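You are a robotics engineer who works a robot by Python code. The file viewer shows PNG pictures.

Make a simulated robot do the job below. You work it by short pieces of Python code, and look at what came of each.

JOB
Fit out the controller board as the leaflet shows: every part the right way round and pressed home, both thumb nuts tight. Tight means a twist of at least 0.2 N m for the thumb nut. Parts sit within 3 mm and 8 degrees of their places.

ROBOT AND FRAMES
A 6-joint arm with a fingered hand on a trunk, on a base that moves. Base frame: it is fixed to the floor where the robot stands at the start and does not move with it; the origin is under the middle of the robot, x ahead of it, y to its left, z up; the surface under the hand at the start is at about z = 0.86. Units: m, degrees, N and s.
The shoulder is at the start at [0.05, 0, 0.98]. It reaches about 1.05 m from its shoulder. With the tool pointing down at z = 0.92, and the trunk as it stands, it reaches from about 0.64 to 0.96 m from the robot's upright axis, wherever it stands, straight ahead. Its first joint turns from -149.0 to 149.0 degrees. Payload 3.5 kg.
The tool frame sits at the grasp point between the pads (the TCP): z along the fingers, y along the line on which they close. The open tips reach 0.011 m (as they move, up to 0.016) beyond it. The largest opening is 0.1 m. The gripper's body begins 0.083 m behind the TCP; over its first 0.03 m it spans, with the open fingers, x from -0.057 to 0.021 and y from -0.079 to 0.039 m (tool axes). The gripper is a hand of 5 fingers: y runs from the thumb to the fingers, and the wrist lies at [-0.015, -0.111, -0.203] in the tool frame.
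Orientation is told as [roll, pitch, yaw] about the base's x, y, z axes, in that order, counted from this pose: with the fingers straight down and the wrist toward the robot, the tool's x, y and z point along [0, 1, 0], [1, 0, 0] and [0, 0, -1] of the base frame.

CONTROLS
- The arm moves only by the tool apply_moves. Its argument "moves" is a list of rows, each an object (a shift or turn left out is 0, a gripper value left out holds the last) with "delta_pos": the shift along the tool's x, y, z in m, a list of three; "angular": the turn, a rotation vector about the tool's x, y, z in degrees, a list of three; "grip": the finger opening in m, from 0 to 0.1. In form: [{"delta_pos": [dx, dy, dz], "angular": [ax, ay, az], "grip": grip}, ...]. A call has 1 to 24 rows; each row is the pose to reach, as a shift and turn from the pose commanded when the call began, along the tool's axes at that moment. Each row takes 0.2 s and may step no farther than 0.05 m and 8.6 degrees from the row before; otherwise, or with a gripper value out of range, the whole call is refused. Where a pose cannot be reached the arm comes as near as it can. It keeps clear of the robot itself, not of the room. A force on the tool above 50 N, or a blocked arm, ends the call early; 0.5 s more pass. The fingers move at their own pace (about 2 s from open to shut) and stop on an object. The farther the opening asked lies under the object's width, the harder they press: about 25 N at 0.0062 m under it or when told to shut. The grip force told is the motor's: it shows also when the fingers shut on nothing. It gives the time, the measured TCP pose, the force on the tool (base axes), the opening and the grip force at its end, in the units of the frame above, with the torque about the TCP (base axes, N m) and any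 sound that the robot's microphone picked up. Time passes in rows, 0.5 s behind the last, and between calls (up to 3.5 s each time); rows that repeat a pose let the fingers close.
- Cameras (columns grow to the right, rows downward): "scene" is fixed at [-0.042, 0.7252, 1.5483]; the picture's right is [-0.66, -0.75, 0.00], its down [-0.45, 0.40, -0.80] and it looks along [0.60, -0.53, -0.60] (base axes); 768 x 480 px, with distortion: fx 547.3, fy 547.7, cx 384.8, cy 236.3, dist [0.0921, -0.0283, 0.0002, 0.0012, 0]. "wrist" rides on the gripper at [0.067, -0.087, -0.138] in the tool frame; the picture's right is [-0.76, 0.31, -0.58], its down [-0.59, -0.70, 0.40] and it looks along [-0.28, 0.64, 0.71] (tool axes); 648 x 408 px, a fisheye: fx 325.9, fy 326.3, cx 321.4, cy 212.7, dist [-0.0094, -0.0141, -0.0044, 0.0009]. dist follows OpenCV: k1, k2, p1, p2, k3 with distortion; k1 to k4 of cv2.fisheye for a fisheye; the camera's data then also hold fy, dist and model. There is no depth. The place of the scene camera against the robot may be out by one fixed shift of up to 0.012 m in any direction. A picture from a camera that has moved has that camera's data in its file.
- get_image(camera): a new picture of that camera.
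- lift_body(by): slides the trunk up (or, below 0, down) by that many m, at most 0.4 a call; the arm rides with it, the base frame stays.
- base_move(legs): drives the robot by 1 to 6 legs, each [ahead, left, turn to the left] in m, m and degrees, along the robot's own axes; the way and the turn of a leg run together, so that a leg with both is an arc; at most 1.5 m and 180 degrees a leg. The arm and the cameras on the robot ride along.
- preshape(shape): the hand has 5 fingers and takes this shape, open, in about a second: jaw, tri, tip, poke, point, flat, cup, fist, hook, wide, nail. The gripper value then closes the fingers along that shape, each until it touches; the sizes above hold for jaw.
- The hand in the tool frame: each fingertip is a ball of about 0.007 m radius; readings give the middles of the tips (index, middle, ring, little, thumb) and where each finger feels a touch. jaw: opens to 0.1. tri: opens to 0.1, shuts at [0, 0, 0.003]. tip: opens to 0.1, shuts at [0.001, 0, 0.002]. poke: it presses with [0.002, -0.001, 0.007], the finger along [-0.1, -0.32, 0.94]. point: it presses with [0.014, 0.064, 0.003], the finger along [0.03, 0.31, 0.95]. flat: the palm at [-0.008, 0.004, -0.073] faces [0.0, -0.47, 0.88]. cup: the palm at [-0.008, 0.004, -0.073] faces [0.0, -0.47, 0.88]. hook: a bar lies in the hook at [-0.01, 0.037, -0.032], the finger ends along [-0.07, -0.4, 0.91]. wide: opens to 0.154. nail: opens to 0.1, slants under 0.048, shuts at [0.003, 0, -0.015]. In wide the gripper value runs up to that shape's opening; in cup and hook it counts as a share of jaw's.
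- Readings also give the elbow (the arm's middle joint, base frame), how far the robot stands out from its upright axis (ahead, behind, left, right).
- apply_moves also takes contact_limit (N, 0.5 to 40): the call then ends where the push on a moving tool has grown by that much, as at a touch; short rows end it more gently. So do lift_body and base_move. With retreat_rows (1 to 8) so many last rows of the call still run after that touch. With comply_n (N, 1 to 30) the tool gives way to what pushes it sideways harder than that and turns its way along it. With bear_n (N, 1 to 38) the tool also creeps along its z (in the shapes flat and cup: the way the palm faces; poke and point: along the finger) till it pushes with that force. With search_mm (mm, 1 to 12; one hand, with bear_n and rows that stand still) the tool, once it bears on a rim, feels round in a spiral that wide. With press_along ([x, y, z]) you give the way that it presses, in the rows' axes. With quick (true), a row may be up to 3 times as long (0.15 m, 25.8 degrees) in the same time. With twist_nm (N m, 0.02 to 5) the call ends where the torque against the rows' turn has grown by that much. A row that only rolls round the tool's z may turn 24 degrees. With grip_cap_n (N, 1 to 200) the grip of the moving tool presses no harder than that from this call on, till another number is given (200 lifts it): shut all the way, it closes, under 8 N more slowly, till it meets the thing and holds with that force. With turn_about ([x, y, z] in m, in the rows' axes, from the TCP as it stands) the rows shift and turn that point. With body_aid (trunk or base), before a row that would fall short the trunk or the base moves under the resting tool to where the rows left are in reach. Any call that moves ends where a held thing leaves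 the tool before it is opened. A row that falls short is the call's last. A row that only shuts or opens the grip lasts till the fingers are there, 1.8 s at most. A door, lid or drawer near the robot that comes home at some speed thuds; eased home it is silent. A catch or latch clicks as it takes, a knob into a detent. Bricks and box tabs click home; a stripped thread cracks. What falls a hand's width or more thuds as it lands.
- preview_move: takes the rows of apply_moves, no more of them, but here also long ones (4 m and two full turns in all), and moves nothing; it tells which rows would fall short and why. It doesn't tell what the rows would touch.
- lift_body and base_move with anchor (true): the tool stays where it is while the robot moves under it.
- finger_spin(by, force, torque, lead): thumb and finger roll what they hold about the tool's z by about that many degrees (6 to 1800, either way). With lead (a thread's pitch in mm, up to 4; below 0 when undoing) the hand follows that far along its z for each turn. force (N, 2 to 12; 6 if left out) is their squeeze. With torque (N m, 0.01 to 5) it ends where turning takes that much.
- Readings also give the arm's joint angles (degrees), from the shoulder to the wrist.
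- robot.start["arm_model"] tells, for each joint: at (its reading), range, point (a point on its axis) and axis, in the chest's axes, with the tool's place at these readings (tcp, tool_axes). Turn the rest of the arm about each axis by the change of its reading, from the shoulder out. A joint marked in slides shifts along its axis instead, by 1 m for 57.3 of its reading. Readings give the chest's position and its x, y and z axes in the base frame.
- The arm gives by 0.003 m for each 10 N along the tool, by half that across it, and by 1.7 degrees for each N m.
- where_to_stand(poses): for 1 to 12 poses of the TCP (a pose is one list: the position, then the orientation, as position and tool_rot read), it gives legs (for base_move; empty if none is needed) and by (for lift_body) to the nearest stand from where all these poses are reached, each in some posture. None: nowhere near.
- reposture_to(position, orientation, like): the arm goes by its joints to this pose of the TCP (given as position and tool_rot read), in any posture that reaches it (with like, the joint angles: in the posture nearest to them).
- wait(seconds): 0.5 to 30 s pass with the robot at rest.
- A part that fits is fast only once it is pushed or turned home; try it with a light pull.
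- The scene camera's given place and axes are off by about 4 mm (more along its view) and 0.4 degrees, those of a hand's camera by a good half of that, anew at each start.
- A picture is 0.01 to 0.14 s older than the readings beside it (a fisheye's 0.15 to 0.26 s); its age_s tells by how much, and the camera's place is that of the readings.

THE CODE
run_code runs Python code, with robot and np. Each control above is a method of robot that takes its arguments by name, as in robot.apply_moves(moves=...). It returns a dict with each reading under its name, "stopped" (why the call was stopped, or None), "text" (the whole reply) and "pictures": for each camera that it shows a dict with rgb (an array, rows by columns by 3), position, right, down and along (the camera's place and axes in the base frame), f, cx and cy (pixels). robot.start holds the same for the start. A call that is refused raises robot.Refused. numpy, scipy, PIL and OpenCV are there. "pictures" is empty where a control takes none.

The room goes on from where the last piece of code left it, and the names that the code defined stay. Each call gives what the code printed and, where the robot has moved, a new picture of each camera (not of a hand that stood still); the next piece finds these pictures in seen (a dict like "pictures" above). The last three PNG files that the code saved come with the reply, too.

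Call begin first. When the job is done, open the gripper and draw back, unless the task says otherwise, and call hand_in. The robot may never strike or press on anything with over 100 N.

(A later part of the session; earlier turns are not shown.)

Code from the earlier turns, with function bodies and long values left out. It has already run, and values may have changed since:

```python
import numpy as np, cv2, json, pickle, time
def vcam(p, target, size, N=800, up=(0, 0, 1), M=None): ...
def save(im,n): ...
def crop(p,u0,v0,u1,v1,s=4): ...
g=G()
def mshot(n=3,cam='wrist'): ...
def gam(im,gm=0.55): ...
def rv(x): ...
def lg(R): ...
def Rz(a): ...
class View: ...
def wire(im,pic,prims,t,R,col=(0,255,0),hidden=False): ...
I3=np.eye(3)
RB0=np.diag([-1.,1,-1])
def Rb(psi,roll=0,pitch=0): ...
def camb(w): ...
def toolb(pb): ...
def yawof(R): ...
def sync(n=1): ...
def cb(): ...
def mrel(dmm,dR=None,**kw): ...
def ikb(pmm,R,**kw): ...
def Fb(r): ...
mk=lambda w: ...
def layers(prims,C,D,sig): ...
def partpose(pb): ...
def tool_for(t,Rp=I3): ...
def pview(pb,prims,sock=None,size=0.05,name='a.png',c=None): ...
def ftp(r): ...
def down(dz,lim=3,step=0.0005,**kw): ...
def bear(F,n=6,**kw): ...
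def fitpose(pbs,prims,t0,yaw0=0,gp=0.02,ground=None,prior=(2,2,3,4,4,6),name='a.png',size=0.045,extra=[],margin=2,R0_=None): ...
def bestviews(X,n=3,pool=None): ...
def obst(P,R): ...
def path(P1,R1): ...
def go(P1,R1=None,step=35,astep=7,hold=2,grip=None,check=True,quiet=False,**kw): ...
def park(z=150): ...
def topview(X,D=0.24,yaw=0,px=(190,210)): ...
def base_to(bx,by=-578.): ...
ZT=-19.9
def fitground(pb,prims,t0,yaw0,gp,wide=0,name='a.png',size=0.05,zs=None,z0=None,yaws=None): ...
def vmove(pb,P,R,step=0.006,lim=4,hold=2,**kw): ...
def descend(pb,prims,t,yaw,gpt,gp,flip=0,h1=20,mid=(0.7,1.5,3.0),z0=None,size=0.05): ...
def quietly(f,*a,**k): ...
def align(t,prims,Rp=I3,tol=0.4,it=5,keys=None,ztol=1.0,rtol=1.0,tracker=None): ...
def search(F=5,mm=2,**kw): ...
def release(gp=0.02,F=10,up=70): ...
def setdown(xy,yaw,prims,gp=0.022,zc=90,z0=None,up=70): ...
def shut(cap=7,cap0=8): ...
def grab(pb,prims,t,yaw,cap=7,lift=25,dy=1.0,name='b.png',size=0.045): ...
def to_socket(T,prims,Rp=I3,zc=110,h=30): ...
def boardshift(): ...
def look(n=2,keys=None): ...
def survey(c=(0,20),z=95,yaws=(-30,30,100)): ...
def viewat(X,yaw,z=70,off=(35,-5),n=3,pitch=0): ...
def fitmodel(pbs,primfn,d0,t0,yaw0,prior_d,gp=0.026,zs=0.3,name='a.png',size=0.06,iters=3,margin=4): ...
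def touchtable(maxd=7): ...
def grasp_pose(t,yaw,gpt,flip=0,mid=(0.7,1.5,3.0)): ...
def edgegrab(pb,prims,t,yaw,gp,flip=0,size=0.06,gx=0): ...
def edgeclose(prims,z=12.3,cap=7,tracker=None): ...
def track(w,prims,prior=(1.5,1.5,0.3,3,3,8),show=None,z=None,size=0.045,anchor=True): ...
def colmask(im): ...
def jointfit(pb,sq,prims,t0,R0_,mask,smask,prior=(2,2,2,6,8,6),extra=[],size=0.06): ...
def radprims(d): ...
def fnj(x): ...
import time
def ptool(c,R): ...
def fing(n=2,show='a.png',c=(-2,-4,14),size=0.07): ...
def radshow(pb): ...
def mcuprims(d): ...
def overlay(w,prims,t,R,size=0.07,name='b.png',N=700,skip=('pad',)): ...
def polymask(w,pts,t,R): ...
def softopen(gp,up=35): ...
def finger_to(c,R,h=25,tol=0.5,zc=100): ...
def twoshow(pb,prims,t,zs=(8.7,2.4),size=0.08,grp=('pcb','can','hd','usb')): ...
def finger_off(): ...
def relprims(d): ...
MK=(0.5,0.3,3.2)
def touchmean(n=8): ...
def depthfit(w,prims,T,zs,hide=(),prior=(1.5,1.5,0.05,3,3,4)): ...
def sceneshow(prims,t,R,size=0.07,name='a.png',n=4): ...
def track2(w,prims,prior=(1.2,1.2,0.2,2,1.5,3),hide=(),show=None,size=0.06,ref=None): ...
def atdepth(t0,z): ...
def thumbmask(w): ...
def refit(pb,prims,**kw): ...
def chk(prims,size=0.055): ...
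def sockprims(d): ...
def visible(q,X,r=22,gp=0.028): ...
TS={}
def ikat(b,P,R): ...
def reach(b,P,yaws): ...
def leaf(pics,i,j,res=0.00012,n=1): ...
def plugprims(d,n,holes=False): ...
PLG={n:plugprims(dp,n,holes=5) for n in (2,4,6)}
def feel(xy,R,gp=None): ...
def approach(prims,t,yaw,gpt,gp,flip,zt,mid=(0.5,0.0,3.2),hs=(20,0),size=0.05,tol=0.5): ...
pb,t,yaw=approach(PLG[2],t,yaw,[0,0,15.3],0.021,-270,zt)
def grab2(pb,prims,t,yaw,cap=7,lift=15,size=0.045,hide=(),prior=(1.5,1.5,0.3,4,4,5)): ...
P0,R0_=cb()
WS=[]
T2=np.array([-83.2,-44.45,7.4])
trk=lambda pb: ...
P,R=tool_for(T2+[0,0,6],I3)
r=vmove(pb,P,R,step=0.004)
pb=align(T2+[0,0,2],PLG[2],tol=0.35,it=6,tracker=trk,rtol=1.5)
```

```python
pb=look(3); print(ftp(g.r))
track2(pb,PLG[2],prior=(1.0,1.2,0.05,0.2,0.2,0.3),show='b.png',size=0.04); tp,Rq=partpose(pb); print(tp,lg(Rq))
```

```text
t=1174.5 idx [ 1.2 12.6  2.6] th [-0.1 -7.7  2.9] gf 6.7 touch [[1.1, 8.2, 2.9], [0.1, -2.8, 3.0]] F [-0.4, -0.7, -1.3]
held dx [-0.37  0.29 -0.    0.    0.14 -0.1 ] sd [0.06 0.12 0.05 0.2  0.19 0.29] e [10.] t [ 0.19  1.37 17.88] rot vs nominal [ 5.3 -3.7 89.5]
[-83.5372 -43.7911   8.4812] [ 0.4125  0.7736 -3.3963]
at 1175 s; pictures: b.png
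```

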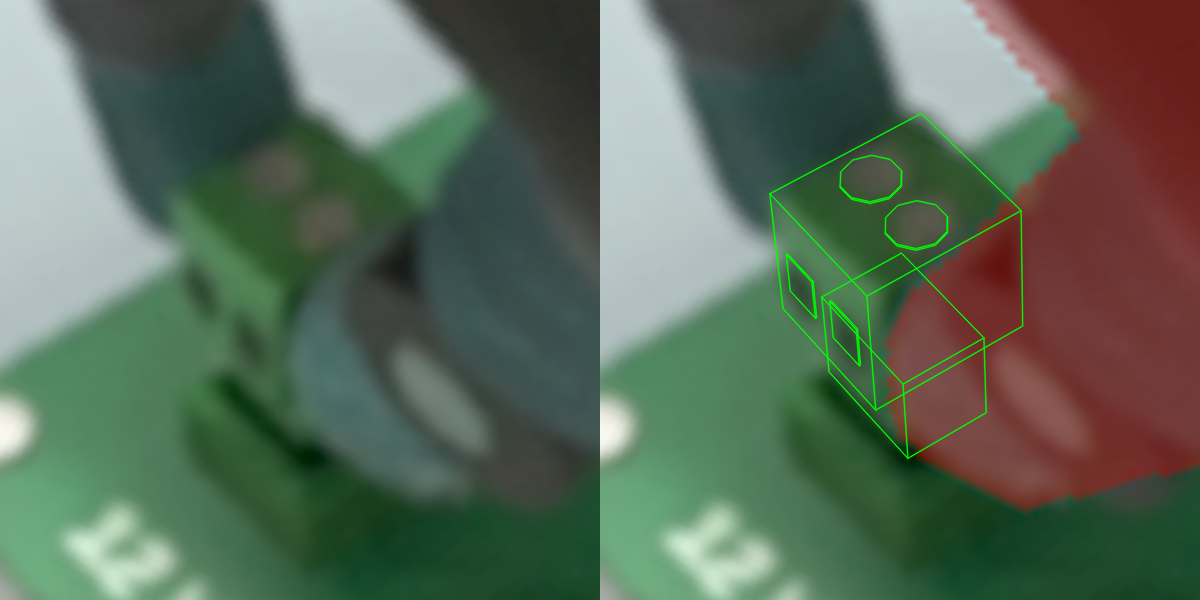

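```python
g.tH=np.array([0.42,0.97,17.89]); g.RH=rv([5.35,-4.3,89.8])@RB0.T; print(lg(g.RH@RB0),lg(g.ref[1]@RB0))
g.ref=(g.tH.copy(),g.RH.copy())
pb=align(T2+[0,0,1.8],PLG[2],tol=0.3,it=6,tracker=lambda pb:None,rtol=0.8)
print(ftp(g.r))
def psock(pb,prims,sock,T,size=0.05,name='a.png'):
    tp,Rq=partpose(pb); v=vcam(pb,(tp+[0,0,6])*1e-3,size,650); im=gam(v['rgb'],0.6)
    im2=wire(im.copy(),v,prims,tp*1e-3,Rq); 
    try: im2=wire(im2,v,sock,np.array([T[0],T[1],0])*1e-3,I3,col=(255,0,0))
    except TypeError: im2=wire(im2,v,sock,np.array([T[0],T[1],0])*1e-3,I3)
    save(np.hstack([im,im2]),name)
SK={n:sockprims(TS[str(n)][4:])[1:] for n in (2,4,6)}
psock(pb,PLG[2],SK[2],T2)
```

```text
[ 5.35 -4.3  89.8 ] [ 5.167  -3.7775 89.6263]
 part err [-0.04 -0.4   0.79] [-0.7 -0.3  3.7] | in hand [ 0.4  1.  17.9] [ 5.4 -4.3 89.8]
 part err [-0.14 -0.09 -1.06] [-0.5 -0.3 -0. ] | in hand [ 0.4  1.  17.9] [ 5.4 -4.3 89.8]
 part err [-0.44 -0.08  0.51] [-0.5 -0.1  0. ] | in hand [ 0.4  1.  17.9] [ 5.4 -4.3 89.8]
 part err [-0.45 -0.14  0.43] [-0.6 -0.2  0. ] | in hand [ 0.4  1.  17.9] [ 5.4 -4.3 89.8]
 part err [ 0.7  -0.3  -0.53] [-0.6 -0.2  0. ] | in hand [ 0.4  1.  17.9] [ 5.4 -4.3 89.8]
 part err [ 0.31 -0.01 -0.73] [-0.6 -0.2  0. ] | in hand [ 0.4  1.  17.9] [ 5.4 -4.3 89.8]
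 part err [0.04 0.16 0.28] [-0.5 -0.1  0. ] | in hand [ 0.4  1.  17.9] [ 5.4 -4.3 89.8]
t=1180.7 idx [ 1.2 12.6  2.6] th [-0.1 -7.7  2.9] gf 7.0 touch [[1.3, 7.8, 3.0], [0.7, -3.1, 3.5]] F [-0.5, 0.8, 0.2]
at 1181 s; pictures: scene, wrist, a.png
```

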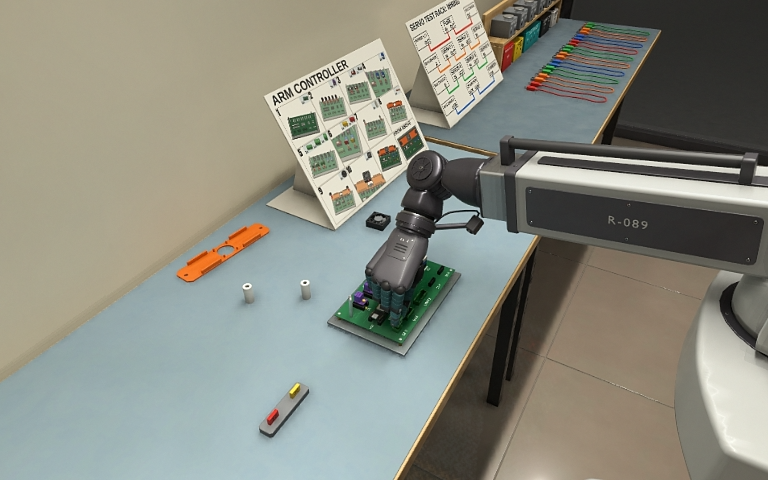

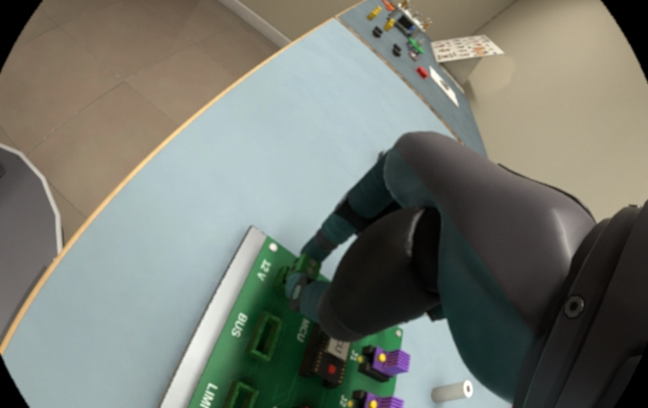

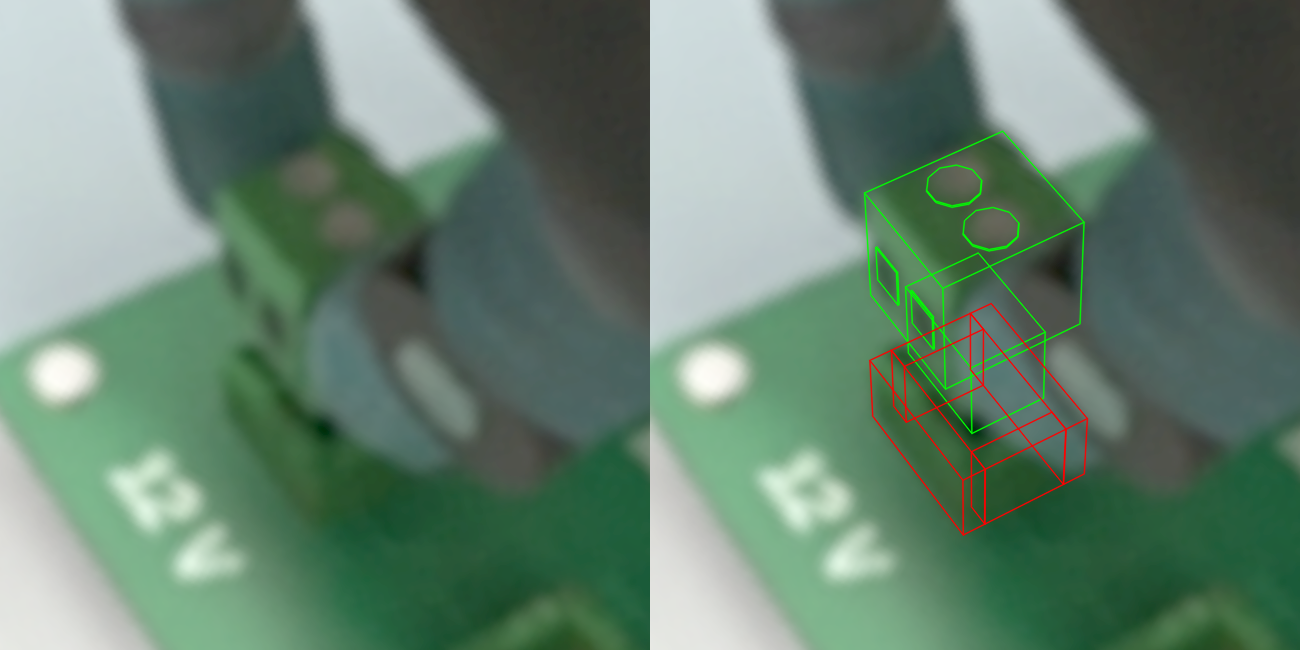

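```python
r=down(8,lim=2.5,step=0.0005); pb=look(2); print('rigid',partpose(pb)[0].round(2)); psock(pb,PLG[2],SK[2],T2)
```

```text
stopped: stopped in row 7: the force on the tool changed by as much as was asked; the commanded pos
t=1182.7 idx [ 1.2 12.6  2.6] th [ 0.5 -8.1  3.1] gf 6.9 touch [[0.7, 9.5, 2.8], [0.6, -3.2, 3.1]] F [0.5, 0.4, 1.3] Fb [-0.2  0.6  1.3] []
rigid [-82.95 -45.01   7.04]
at 1183 s; pictures: scene, wrist, a.png
```

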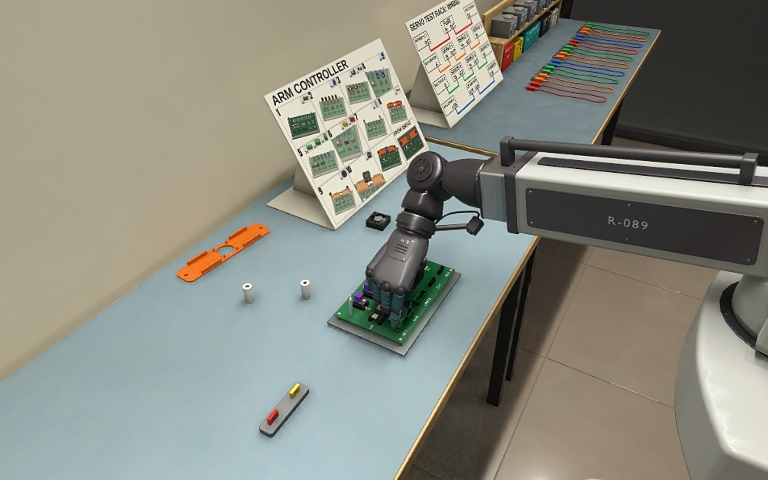

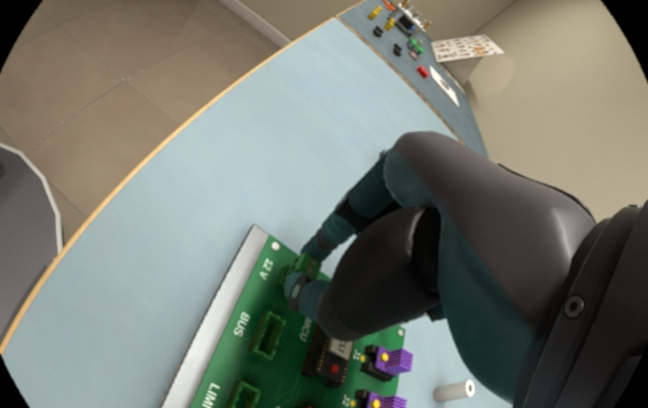

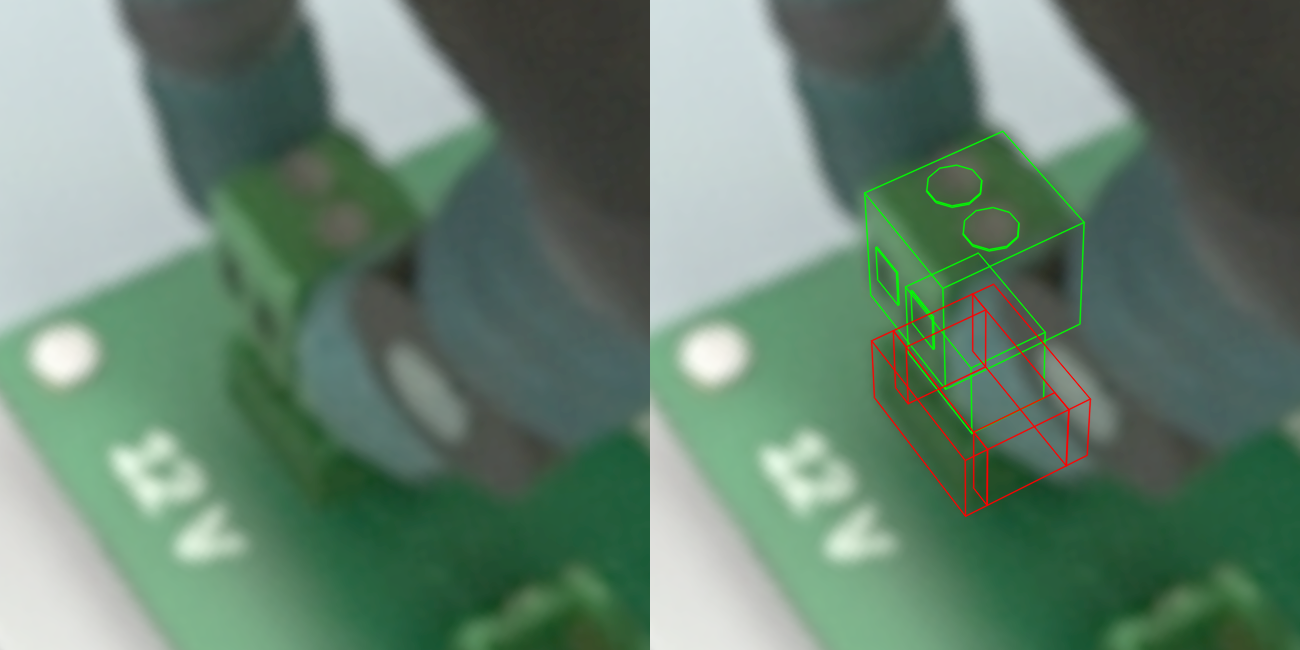

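```python
r=mrel([-0.2,0.6,0],hold=3,quiet=True,grip_cap_n=10); print(ftp(r))
r=bear(5,8); pb=look(2); print('rigid',partpose(pb)[0].round(2),Fb(r).round(1)); psock(pb,PLG[2],SK[2],T2)
```

```text
t=1183.6 idx [ 1.1 11.8  2.7] th [-0.3 -9.1  3.5] gf 10.1 touch [[1.0, 8.8, 2.8], [-0.4, -3.1, 2.8]] F [-0.2, -0.4, 0.0]
bear 5 t=1185.5 idx [ 1.1 11.8  2.7] th [-0.5 -8.4  2.4] gf 9.8 touch [[0.8, 8.6, 1.5], [-0.2, -2.9, 3.6]] F [-1.3, -0.6, 4.7] mean [0.25, -0.87, 1.57] | ['heard: snap']
rigid [-84.23 -44.01   0.23] [ 0.1 -1.4  4.7]
at 1185 s; pictures: scene, wrist, a.png
```

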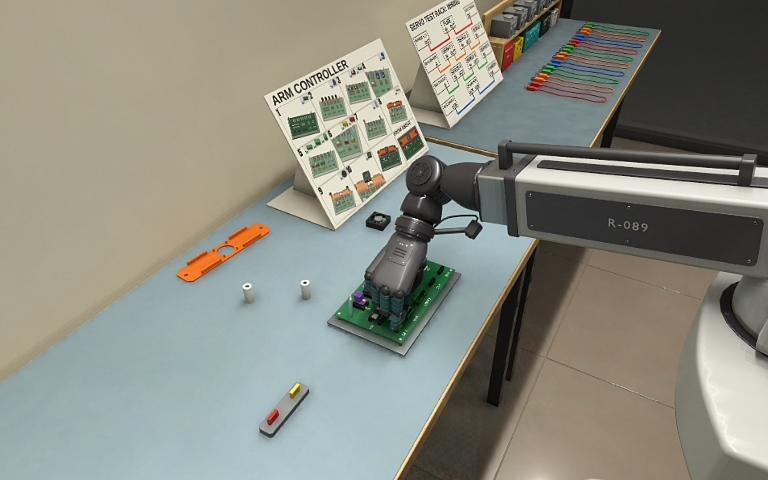

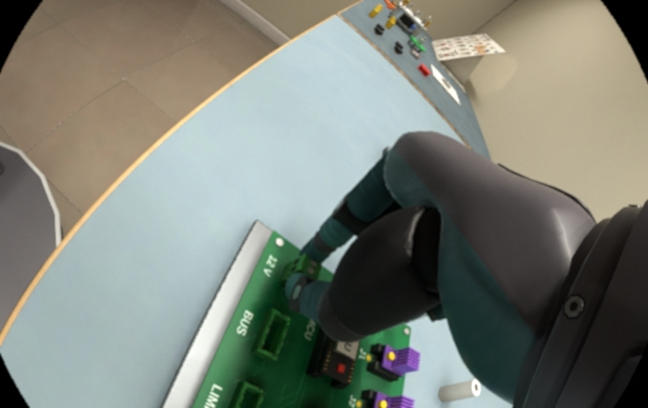

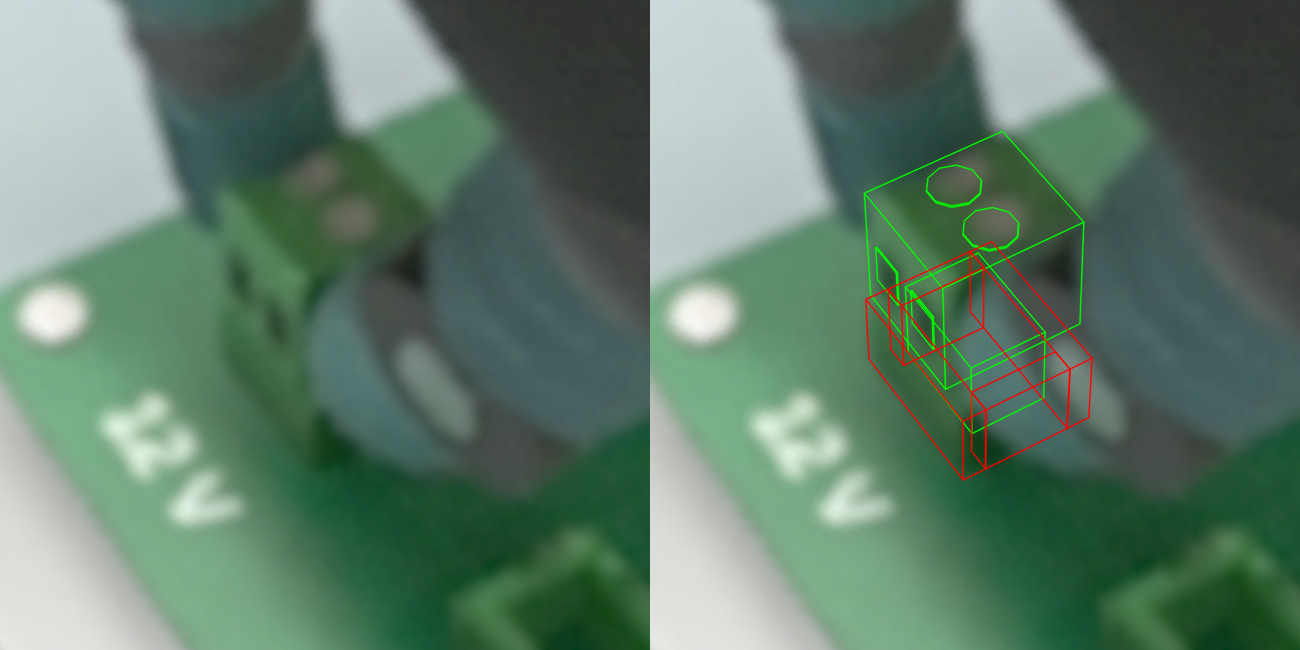

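```python
r=bear(9,5); r=mrel([0,0,2.5],quiet=True,hold=1)
softopen(0.021,up=40); sync(1)
P0,R0_=cb(); go([P0[0],P0[1],85],R0_,quiet=True,hold=0,check=False)
go([-83,-5,75],Rb(80,pitch=1),quiet=True); V=[look(3)]
go([-60,40,75],Rb(40,pitch=1),quiet=True); V.append(look(3)); print([v['ok'] for v in V])
out=fitpose(V,PLG[2][1:],[-83.2,-44.45,0.3],0,gp=0.021,prior=(2,2,3,3,3,4),size=0.045,name='b.png')
go([200,60,100],Rb(0),quiet=True,hold=0); go([380,110,90],Rb(-80),quiet=True,hold=0,grip=0.041)
t=np.array([404.6,143.3,ZT]); yaw=162.1
P,R=grasp_pose(t,yaw,[0,0,15.3],-270,mid=MK); print(yawof(R),ikb(P,R),obst(P,R),obst(P+R@[25,0,0],R))
go(P+[0,0,45],R,quiet=True)
pb=look(3); t,yaw=fitground(pb,PLG[6],t,yaw,0.041,wide=4,size=0.06)
```

```text
bear 9 t=1186.8 idx [ 1.1 11.8  2.7] th [ 0.5 -8.3  2.5] gf 9.9 touch [[0.6, 7.5, 1.6], [0.2, -3.2, 3.2]] F [1.0, -2.7, 8.4] mean [-0.15, -2.04, 7.17] | []
t=1192.0 idx [ 0.1 17.5  3.2] th [ -0.3 -17.    3.1] gf 0.0 touch [None, [3.6, -25.4, 6.1]] F [-0.3, 0.2, 0.5]
None
[True, True]
pose [-83.9  -44.99   2.39] tilt [-1.4  2. ] yaw 1.0 sd [0.26 0.25 0.2  0.74 0.77 0.3 ] [5.8 6. ]
-107.9 {'yaw': -23.6, 'el': -8.6, 'L': 0.758, 'bend': 79.8, 'ok': True} 6.669684445599086 -14.027493838778724
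ground pose [401.91 143.35 -20.71] yaw 162.1 sd [0.18 0.25 0.54 0.28] [5.7] reading
at 1204 s; pictures: scene, wrist, b.png, a.png
```

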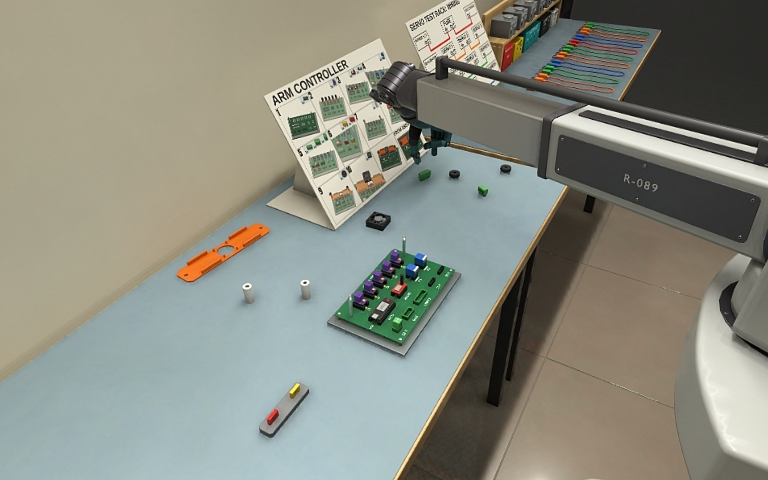

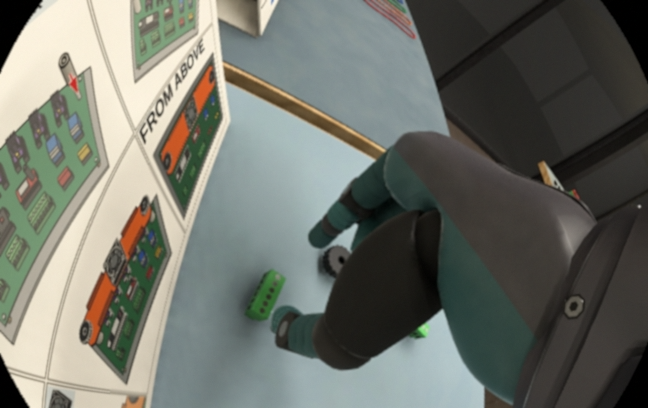

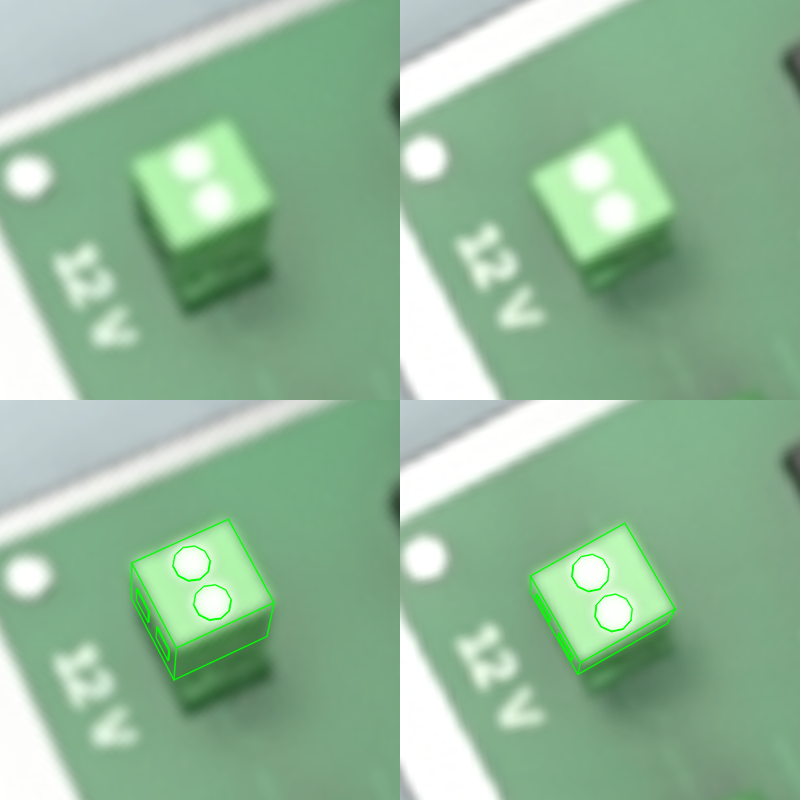

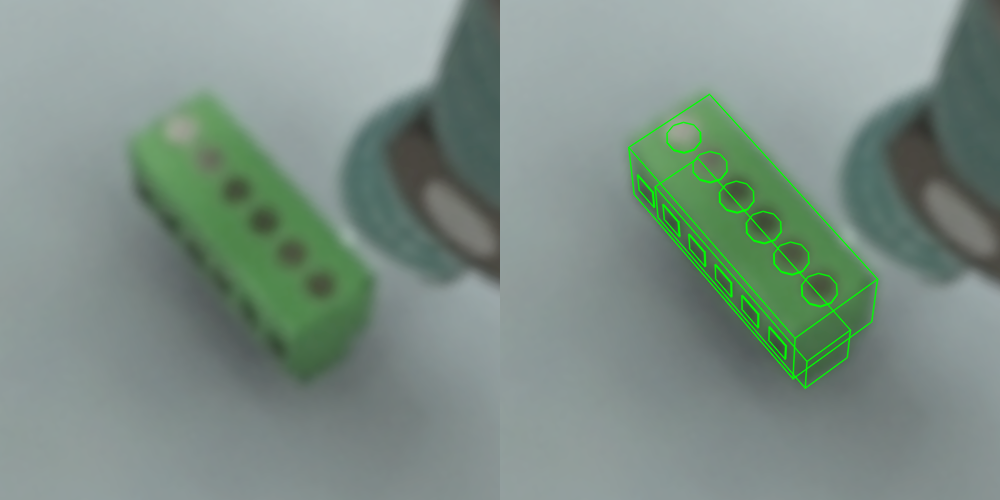

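```python
import subprocess
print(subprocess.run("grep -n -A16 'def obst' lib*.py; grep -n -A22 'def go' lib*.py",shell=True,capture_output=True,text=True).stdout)
print(camb(mshot(1))['position']*1e3, cb()[0], obst(*cb()))
sq=mshot(2,'scene'); save(crop(sq,340,40,480,200,5),'a.png')
```

```text
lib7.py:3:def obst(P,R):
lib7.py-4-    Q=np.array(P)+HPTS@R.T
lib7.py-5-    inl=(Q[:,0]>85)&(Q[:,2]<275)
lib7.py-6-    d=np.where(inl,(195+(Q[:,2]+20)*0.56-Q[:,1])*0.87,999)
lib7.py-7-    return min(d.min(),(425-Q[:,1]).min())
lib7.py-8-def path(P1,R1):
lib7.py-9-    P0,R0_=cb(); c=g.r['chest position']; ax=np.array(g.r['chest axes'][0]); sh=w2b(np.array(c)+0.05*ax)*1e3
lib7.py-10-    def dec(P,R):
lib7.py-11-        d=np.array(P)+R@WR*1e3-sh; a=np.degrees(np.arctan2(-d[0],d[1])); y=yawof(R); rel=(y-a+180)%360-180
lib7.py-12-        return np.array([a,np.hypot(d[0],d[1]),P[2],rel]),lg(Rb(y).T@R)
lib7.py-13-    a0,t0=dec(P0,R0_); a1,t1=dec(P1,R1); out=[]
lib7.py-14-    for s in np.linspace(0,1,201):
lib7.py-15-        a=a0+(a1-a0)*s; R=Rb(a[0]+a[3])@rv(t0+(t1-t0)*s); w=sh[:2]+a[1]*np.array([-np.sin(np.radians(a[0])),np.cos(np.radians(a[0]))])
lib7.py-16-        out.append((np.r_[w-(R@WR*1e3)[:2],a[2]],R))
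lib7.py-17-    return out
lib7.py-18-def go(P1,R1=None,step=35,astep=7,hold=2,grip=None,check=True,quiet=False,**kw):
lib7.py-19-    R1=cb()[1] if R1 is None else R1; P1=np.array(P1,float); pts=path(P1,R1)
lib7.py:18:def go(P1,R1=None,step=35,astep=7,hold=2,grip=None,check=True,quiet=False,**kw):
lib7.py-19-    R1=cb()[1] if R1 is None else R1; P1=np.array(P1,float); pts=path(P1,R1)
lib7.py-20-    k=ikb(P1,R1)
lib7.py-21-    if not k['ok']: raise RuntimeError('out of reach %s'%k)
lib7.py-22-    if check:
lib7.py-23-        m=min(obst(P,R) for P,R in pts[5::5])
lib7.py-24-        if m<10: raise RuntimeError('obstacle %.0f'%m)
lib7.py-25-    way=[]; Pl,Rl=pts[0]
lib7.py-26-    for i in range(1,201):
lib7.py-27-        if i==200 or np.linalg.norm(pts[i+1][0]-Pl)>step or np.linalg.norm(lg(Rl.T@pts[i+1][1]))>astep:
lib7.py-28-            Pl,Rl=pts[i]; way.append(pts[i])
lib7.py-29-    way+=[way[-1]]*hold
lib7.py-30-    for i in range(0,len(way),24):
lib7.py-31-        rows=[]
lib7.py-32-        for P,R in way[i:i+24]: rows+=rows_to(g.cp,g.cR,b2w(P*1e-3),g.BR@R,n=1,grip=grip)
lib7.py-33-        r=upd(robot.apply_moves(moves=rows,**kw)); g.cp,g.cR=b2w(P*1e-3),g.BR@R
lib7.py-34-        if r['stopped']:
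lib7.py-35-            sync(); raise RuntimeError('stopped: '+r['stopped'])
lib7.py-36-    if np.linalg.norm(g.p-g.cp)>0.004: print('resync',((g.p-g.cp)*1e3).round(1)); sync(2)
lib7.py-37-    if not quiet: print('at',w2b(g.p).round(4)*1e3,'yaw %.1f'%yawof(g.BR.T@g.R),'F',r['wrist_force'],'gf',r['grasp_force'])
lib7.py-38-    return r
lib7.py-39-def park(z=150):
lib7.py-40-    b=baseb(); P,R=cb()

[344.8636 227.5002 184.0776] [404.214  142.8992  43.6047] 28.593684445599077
at 1204 s; pictures: a.png
```

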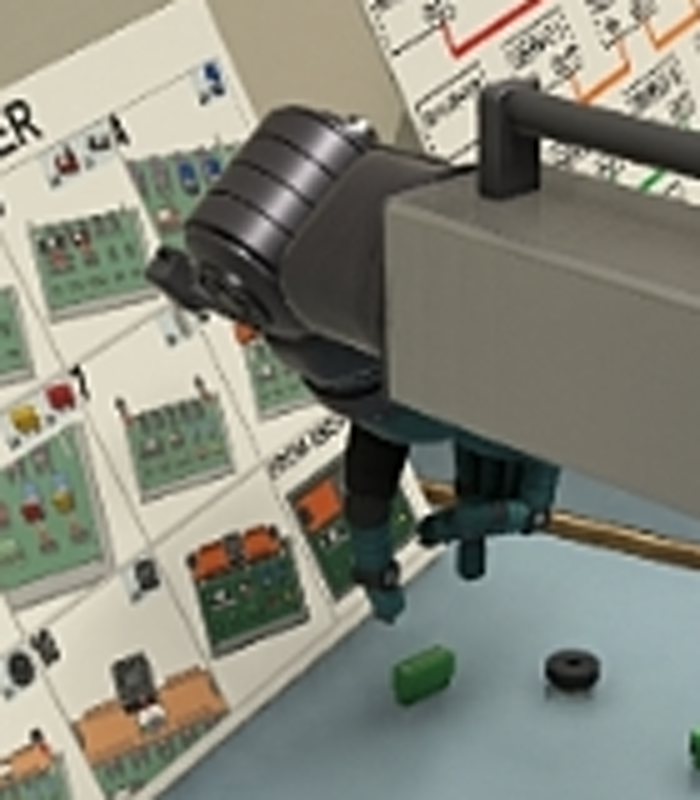

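```python
P,R=grasp_pose(t,yaw,[0,0,15.3],-270,mid=MK)
q=P+R@[-26,0,0]; go([q[0],q[1],43],R,quiet=True,hold=0)
zt=feel(q,R)
go([q[0],q[1],35],R,quiet=True,hold=0); go([P[0],P[1],35],R,quiet=True)
pb,t,yaw=approach(PLG[6],t,yaw,[0,0,15.3],0.041,-270,zt,size=0.06)
```

```text
stopped: stopped in row 13: the force on the tool changed by as much as was asked; the commanded po
t=1209.7 idx [ 0.4 26.7  4. ] th [  0.2 -28.4   3.2] gf 0.0 touch [None, [4.1, -31.3, 12.2]] F [0.2, -0.1, 0.2] Fb [0.2 0.2 0.2] []
bear 1.5 t=1210.6 idx [ 0.4 26.7  4. ] th [  0.2 -28.4   3.2] gf 0.0 touch [None, [2.6, -31.2, 11.8]] F [-0.7, 0.6, 1.7] mean [0.27, -0.25, 1.19] | []
table at -18.52 [[0.0026, -0.0312, 0.0118]]
ground pose [401.63 143.49 -18.52] yaw 162.0 sd [0.07 0.07 0.1  0.25] [5.5] reading
ground pose [401.33 143.85 -18.51] yaw 161.8 sd [0.07 0.07 0.1  0.22] [4.4] reading
ground pose [401.54 143.6  -18.49] yaw 161.8 sd [0.1  0.08 0.1  0.23] [6.1] reading
ground pose [402.37 143.78 -18.51] yaw 161.8 sd [0.09 0.08 0.1  0.22] [6.4] reading
ground pose [402.38 143.78 -18.51] yaw 161.9 sd [0.09 0.08 0.1  0.22] [6.4] reading
left to go (tool axes) [-0.31 -0.27 -0.04] [ 0.2  0.3 -0.2] t=1217.3 idx [ 0.4 26.7  4. ] th [  0.2 -28.4   3.2] gf 0.1 touch None F [0.4, 0.8, -0.3]
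at 1217 s; pictures: scene, wrist, a.png
```

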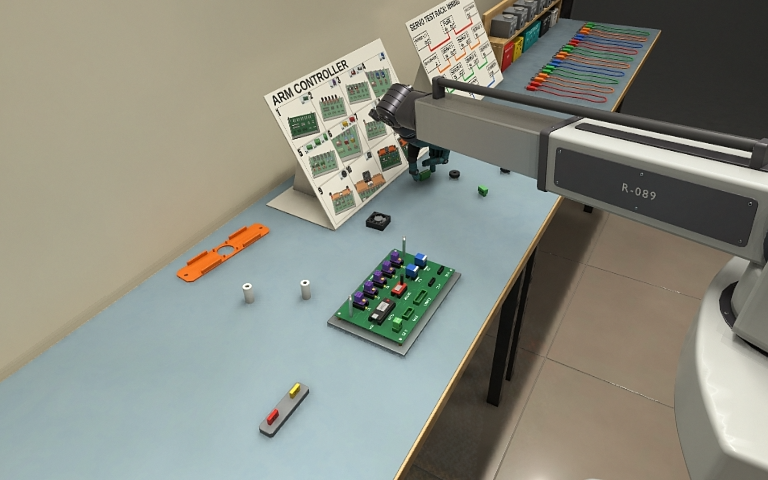

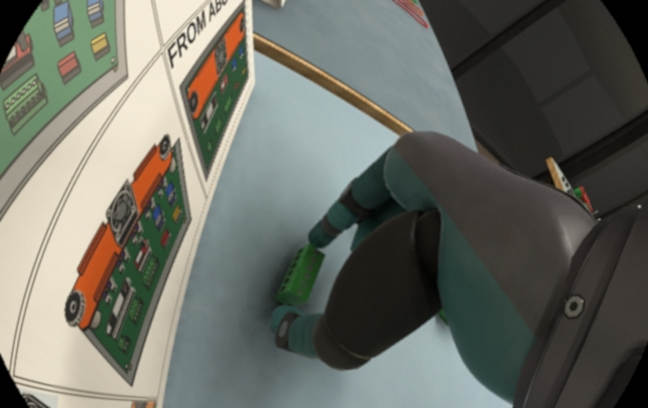

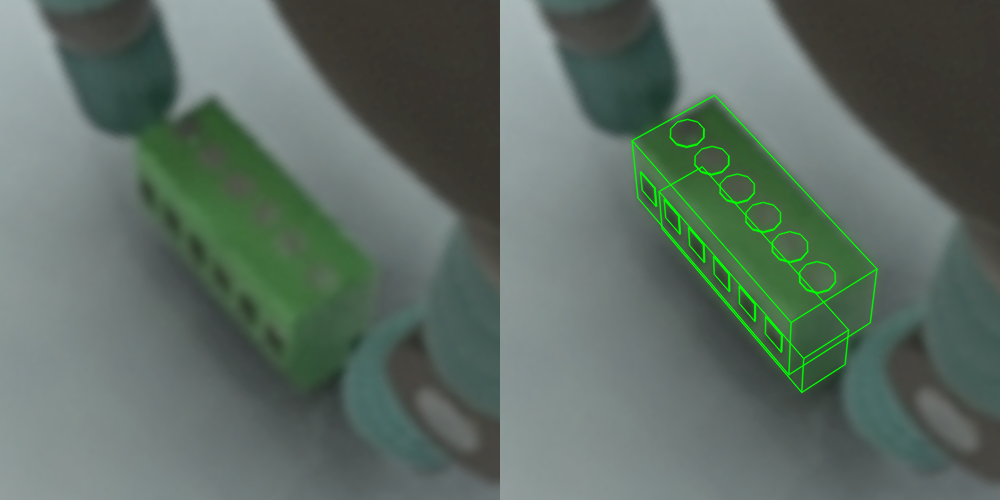

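```python
w,T=grab2(pb,PLG[6],t,yaw,size=0.055,cap=8)
P0,R0_=cb(); go([P0[0],P0[1]-10,70],R0_,quiet=True,hold=0,check=False)
go([290,40,80],Rb(-90,pitch=1),quiet=True,hold=0)
for y_ in (0,90):
    go([290,40,80],Rb(y_,pitch=1),quiet=True,hold=2); w=mshot(3); print(ftp(g.r))
    track2(w,PLG[6],prior=(1,1,0.1,4,4,5),show='b.png' if y_==90 else 'c.png',size=0.055)
```

```text
tH at table [ 0.23 -0.11 18.46] [-0.4  0.6 90.2]
t=1219.0 idx [ 0.2 20.5  4. ] th [  0.1 -20.    2.2] gf 7.8 touch [[-0.1, 16.9, 4.0], [-0.3, -15.1, 2.1]] F [0.0, -0.7, 0.5]
t=1219.8 idx [ 0.2 20.5  4. ] th [  0.1 -20.    2.2] gf 8.0 touch [[0.5, 17.7, 4.8], [-0.1, -14.9, 2.2]] F [0.4, -0.9, 0.8]
t=1221.1 idx [ 1.4 20.2  3.9] th [  0.1 -20.    2.2] gf 8.3 touch [[1.5, 16.7, 4.0], [0.6, -14.6, 2.0]] F [1.0, -0.1, -0.3] None
touch [[0.6, 15.73, 3.97], [-0.33, -15.0, 3.07]] sd 0.39 mid [0.13 0.37 3.52] tips mid [ 0.68 -0.31  3.43]
held dx [-0.18  0.56  0.17 -3.53 -0.54 -2.41] sd [0.13 0.21 0.27 0.88 0.47 0.38] e [8.2] t [-0.07  1.89 18.6 ] rot vs nominal [-3.6  3.  87.8]
pinch in part [ 0.4  -0.14 15.15]
t=1229.7 idx [ 1.4 20.2  3.9] th [  0.6 -21.7   1.9] gf 8.2 touch [[1.4, 16.0, 4.4], [1.3, -15.0, 1.8]] F [-0.2, -0.7, -0.2]
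held dx [ 0.34 -0.27 -0.02  4.52  0.64  3.23] sd [0.05 0.08 0.1  0.38 0.29 0.2 ] e [12.3] t [ 0.48  0.37 18.53] rot vs nominal [ 0.4 -0.1 91.1]
t=1233.1 idx [ 1.4 20.2  3.9] th [ -0.3 -22.1   2.4] gf 8.1 touch [[0.3, 15.4, 3.9], [-0.3, -15.7, 2.9]] F [0.1, 0.4, 0.6]
held dx [-0.17 -0.2   0.04 -1.24  2.01 -1.97] sd [0.05 0.09 0.1  0.56 0.44 0.27] e [9.1] t [ 0.31  2.04 18.65] rot vs nominal [-3.   5.6 85.9]
at 1233 s; pictures: scene, wrist, c.png, b.png
```

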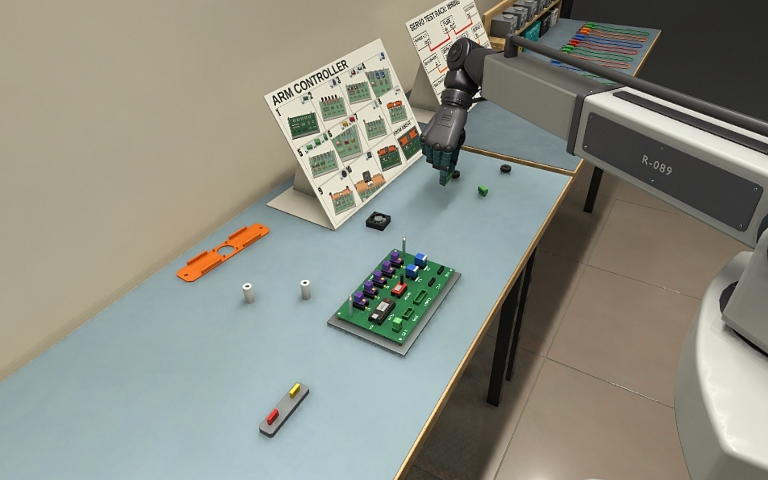

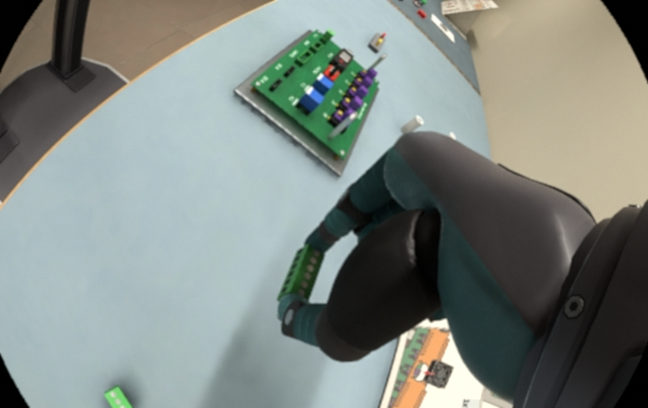

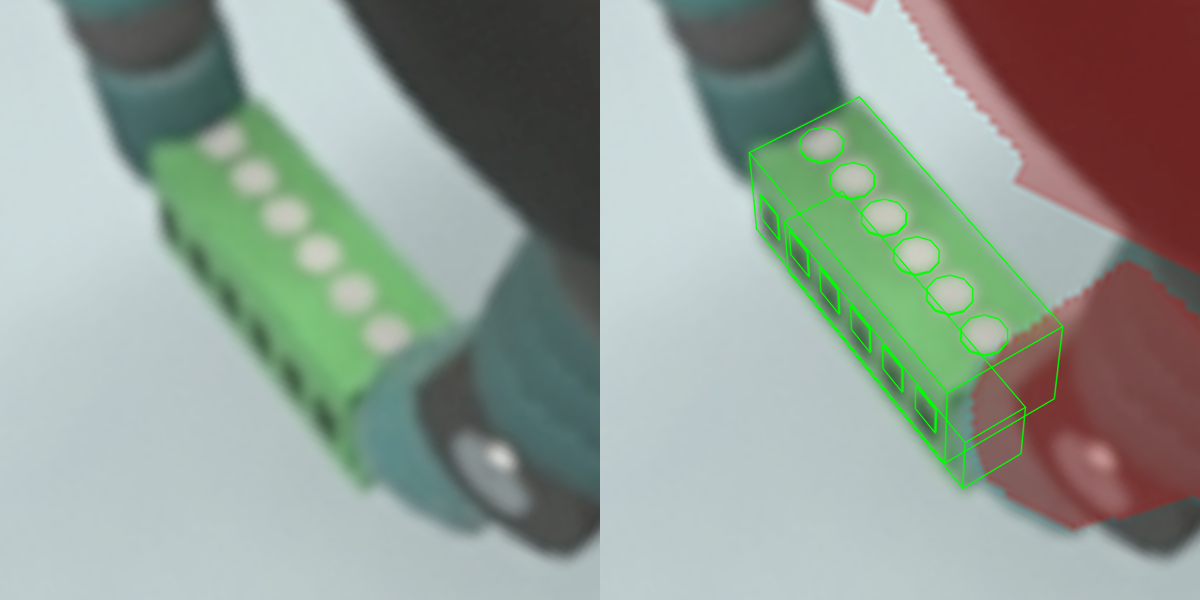

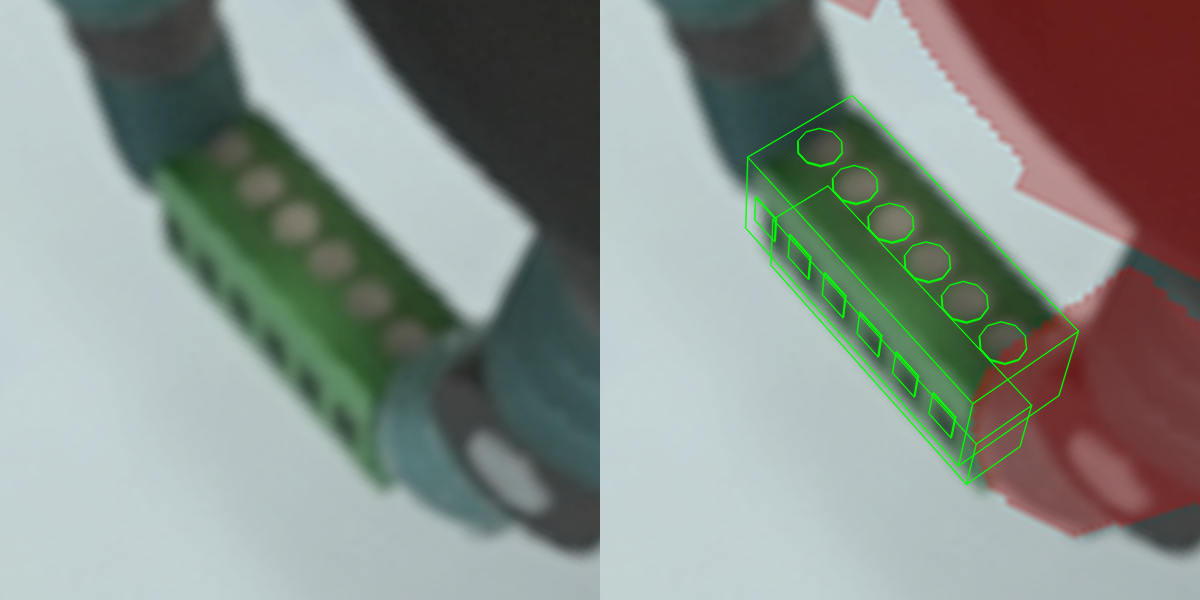

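```python
print(subprocess.run("grep -l 'class View' lib*.py; grep -h -A75 'def layers' lib*.py | tail -90",shell=True,capture_output=True,text=True).stdout)
```

```text
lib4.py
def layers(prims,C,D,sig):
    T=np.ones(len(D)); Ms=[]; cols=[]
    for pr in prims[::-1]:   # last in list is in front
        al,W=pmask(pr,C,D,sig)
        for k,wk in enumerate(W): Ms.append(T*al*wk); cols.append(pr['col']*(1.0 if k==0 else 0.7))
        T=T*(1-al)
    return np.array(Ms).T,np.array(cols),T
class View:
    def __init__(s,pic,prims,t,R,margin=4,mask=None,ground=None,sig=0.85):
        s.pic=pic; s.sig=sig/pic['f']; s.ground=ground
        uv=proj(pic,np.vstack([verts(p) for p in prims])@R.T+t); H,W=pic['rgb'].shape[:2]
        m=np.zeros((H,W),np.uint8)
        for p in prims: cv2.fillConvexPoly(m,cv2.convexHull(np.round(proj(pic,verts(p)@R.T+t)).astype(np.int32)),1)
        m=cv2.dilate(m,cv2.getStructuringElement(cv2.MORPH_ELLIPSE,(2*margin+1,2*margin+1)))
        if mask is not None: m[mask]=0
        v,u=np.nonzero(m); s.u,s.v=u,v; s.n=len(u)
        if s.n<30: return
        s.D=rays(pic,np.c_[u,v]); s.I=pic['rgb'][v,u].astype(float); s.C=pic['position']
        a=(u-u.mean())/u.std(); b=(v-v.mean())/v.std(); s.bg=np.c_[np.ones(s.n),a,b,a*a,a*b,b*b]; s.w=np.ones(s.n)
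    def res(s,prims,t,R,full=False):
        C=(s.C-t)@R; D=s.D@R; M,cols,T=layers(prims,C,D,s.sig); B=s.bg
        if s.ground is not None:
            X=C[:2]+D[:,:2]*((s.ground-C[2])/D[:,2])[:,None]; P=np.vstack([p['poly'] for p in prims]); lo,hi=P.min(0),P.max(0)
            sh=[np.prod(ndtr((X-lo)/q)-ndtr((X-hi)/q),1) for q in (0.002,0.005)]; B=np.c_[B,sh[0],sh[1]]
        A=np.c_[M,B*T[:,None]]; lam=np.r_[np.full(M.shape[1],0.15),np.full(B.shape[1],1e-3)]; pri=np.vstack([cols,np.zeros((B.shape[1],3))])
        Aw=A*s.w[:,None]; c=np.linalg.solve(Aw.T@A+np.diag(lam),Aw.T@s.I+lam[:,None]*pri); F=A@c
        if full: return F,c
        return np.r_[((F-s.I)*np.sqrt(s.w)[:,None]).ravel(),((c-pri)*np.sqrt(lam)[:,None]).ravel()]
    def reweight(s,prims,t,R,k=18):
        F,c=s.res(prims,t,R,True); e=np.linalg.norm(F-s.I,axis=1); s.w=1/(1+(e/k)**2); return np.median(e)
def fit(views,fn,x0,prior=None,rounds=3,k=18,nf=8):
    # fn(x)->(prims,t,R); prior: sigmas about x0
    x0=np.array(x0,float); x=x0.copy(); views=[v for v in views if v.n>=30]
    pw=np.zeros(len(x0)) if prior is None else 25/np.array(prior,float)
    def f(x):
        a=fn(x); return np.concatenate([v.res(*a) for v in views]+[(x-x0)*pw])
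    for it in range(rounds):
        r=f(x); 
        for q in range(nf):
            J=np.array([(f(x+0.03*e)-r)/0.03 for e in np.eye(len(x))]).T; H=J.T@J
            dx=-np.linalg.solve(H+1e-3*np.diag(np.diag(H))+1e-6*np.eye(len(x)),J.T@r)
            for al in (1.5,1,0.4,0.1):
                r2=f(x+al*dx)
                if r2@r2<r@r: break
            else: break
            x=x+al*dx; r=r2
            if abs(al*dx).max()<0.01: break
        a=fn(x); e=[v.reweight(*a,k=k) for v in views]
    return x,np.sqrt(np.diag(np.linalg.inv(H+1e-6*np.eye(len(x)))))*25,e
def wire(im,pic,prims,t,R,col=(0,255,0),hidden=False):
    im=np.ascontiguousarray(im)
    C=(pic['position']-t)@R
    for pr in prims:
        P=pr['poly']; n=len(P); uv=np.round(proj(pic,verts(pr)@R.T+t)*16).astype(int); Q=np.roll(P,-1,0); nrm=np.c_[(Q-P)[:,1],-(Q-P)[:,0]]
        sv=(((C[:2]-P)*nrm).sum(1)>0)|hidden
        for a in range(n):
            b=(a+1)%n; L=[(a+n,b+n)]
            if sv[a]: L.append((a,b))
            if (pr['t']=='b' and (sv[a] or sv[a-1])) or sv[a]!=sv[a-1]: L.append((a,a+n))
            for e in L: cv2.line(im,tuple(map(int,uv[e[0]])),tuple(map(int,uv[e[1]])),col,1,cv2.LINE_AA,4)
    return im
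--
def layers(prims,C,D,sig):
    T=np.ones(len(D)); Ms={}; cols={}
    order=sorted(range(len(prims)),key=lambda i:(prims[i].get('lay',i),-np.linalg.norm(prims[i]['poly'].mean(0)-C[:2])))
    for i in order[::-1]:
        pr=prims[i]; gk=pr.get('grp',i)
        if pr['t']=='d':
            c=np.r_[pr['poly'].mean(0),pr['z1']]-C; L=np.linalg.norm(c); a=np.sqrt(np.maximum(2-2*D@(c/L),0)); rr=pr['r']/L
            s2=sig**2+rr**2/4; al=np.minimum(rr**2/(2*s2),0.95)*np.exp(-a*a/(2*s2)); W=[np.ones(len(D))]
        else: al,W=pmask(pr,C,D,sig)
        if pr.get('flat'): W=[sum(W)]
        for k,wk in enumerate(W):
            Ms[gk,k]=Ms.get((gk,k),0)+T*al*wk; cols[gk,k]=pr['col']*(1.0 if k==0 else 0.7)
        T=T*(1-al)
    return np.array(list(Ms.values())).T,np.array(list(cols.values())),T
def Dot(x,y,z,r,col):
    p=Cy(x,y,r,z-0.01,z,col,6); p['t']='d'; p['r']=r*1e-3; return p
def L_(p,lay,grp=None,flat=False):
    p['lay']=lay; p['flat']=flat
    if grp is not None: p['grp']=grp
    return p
at 1233 s; pictures: none, as the robot has not moved
```

```python
_res0=View.res if not hasattr(View,'res0') else View.res0
View.res0=_res0
def _res(s,prims,t,R,full=False):
    if not getattr(g,'flex',False): return s.res0(prims,t,R,full)
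    if not hasattr(s,'rb'):
        st=7; gu,gv=np.meshgrid(np.arange(s.u.min(),s.u.max()+st,st),np.arange(s.v.min(),s.v.max()+st,st))
        Bm=np.exp(-((s.u[:,None]-gu.ravel())**2+(s.v[:,None]-gv.ravel())**2)/(2*(0.6*st)**2)); s.rb=Bm[:,Bm.sum(0)>3]
    C=(s.C-t)@R; D=s.D@R; M,cols,T=layers(prims,C,D,s.sig)
    G_=np.concatenate([M*s.bg[:,[k]] for k in range(1,6)],1)
    A=np.c_[M,G_,s.bg*T[:,None],s.rb*T[:,None]]
    lam=np.r_[np.full(M.shape[1],0.15),np.full(2*M.shape[1],1.0),np.full(3*M.shape[1],4.0),np.full(6,1e-3),np.full(s.rb.shape[1],0.3)]
    pri=np.zeros((A.shape[1],3)); pri[:len(cols)]=cols
    Aw=A*s.w[:,None]; c=np.linalg.solve(Aw.T@A+np.diag(lam),Aw.T@s.I+lam[:,None]*pri); F=A@c
    if full: return F,c
    return np.r_[((F-s.I)*np.sqrt(s.w)[:,None]).ravel(),((c-pri)*np.sqrt(lam)[:,None]).ravel()]
View.res=_res; g.flex=True
g.mask=thumbmask(w)
t0=time.time()
for ref in [(np.array([0.3,0.3,18.5]),rv([0,0,90])@RB0.T),g.ref]:
    track2(w,PLG[6],prior=(1,1,0.1,4,4,5),show='b.png',size=0.055,ref=ref)
print(time.time()-t0); T=touchmean(6); print(g.RH.T@(T.mean(0)-g.tH))
```

```text
held dx [-0.44 -0.69  0.06  0.73 -0.36 -1.48] sd [0.05 0.08 0.1  0.42 0.04 0.2 ] e [5.1] t [-0.24 -0.58 18.56] rot vs nominal [ 0.3 -0.9 88.5]
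held dx [-0.18 -1.08  0.06  4.79 -0.15  0.65] sd [0.05 0.08 0.1  0.43 0.39 0.2 ] e [5.1] t [-0.29 -0.5  18.61] rot vs nominal [ 0.1 -0.8 88.5]
10.414329051971436
touch [[0.35, 16.02, 3.9], [0.32, -15.08, 2.9]] sd 0.44 mid [0.33 0.47 3.4 ] tips mid [ 0.86 -0.73  3.39]
[-0.8251 -0.4749 15.2188]
at 1236 s; pictures: scene, wrist, b.png
```

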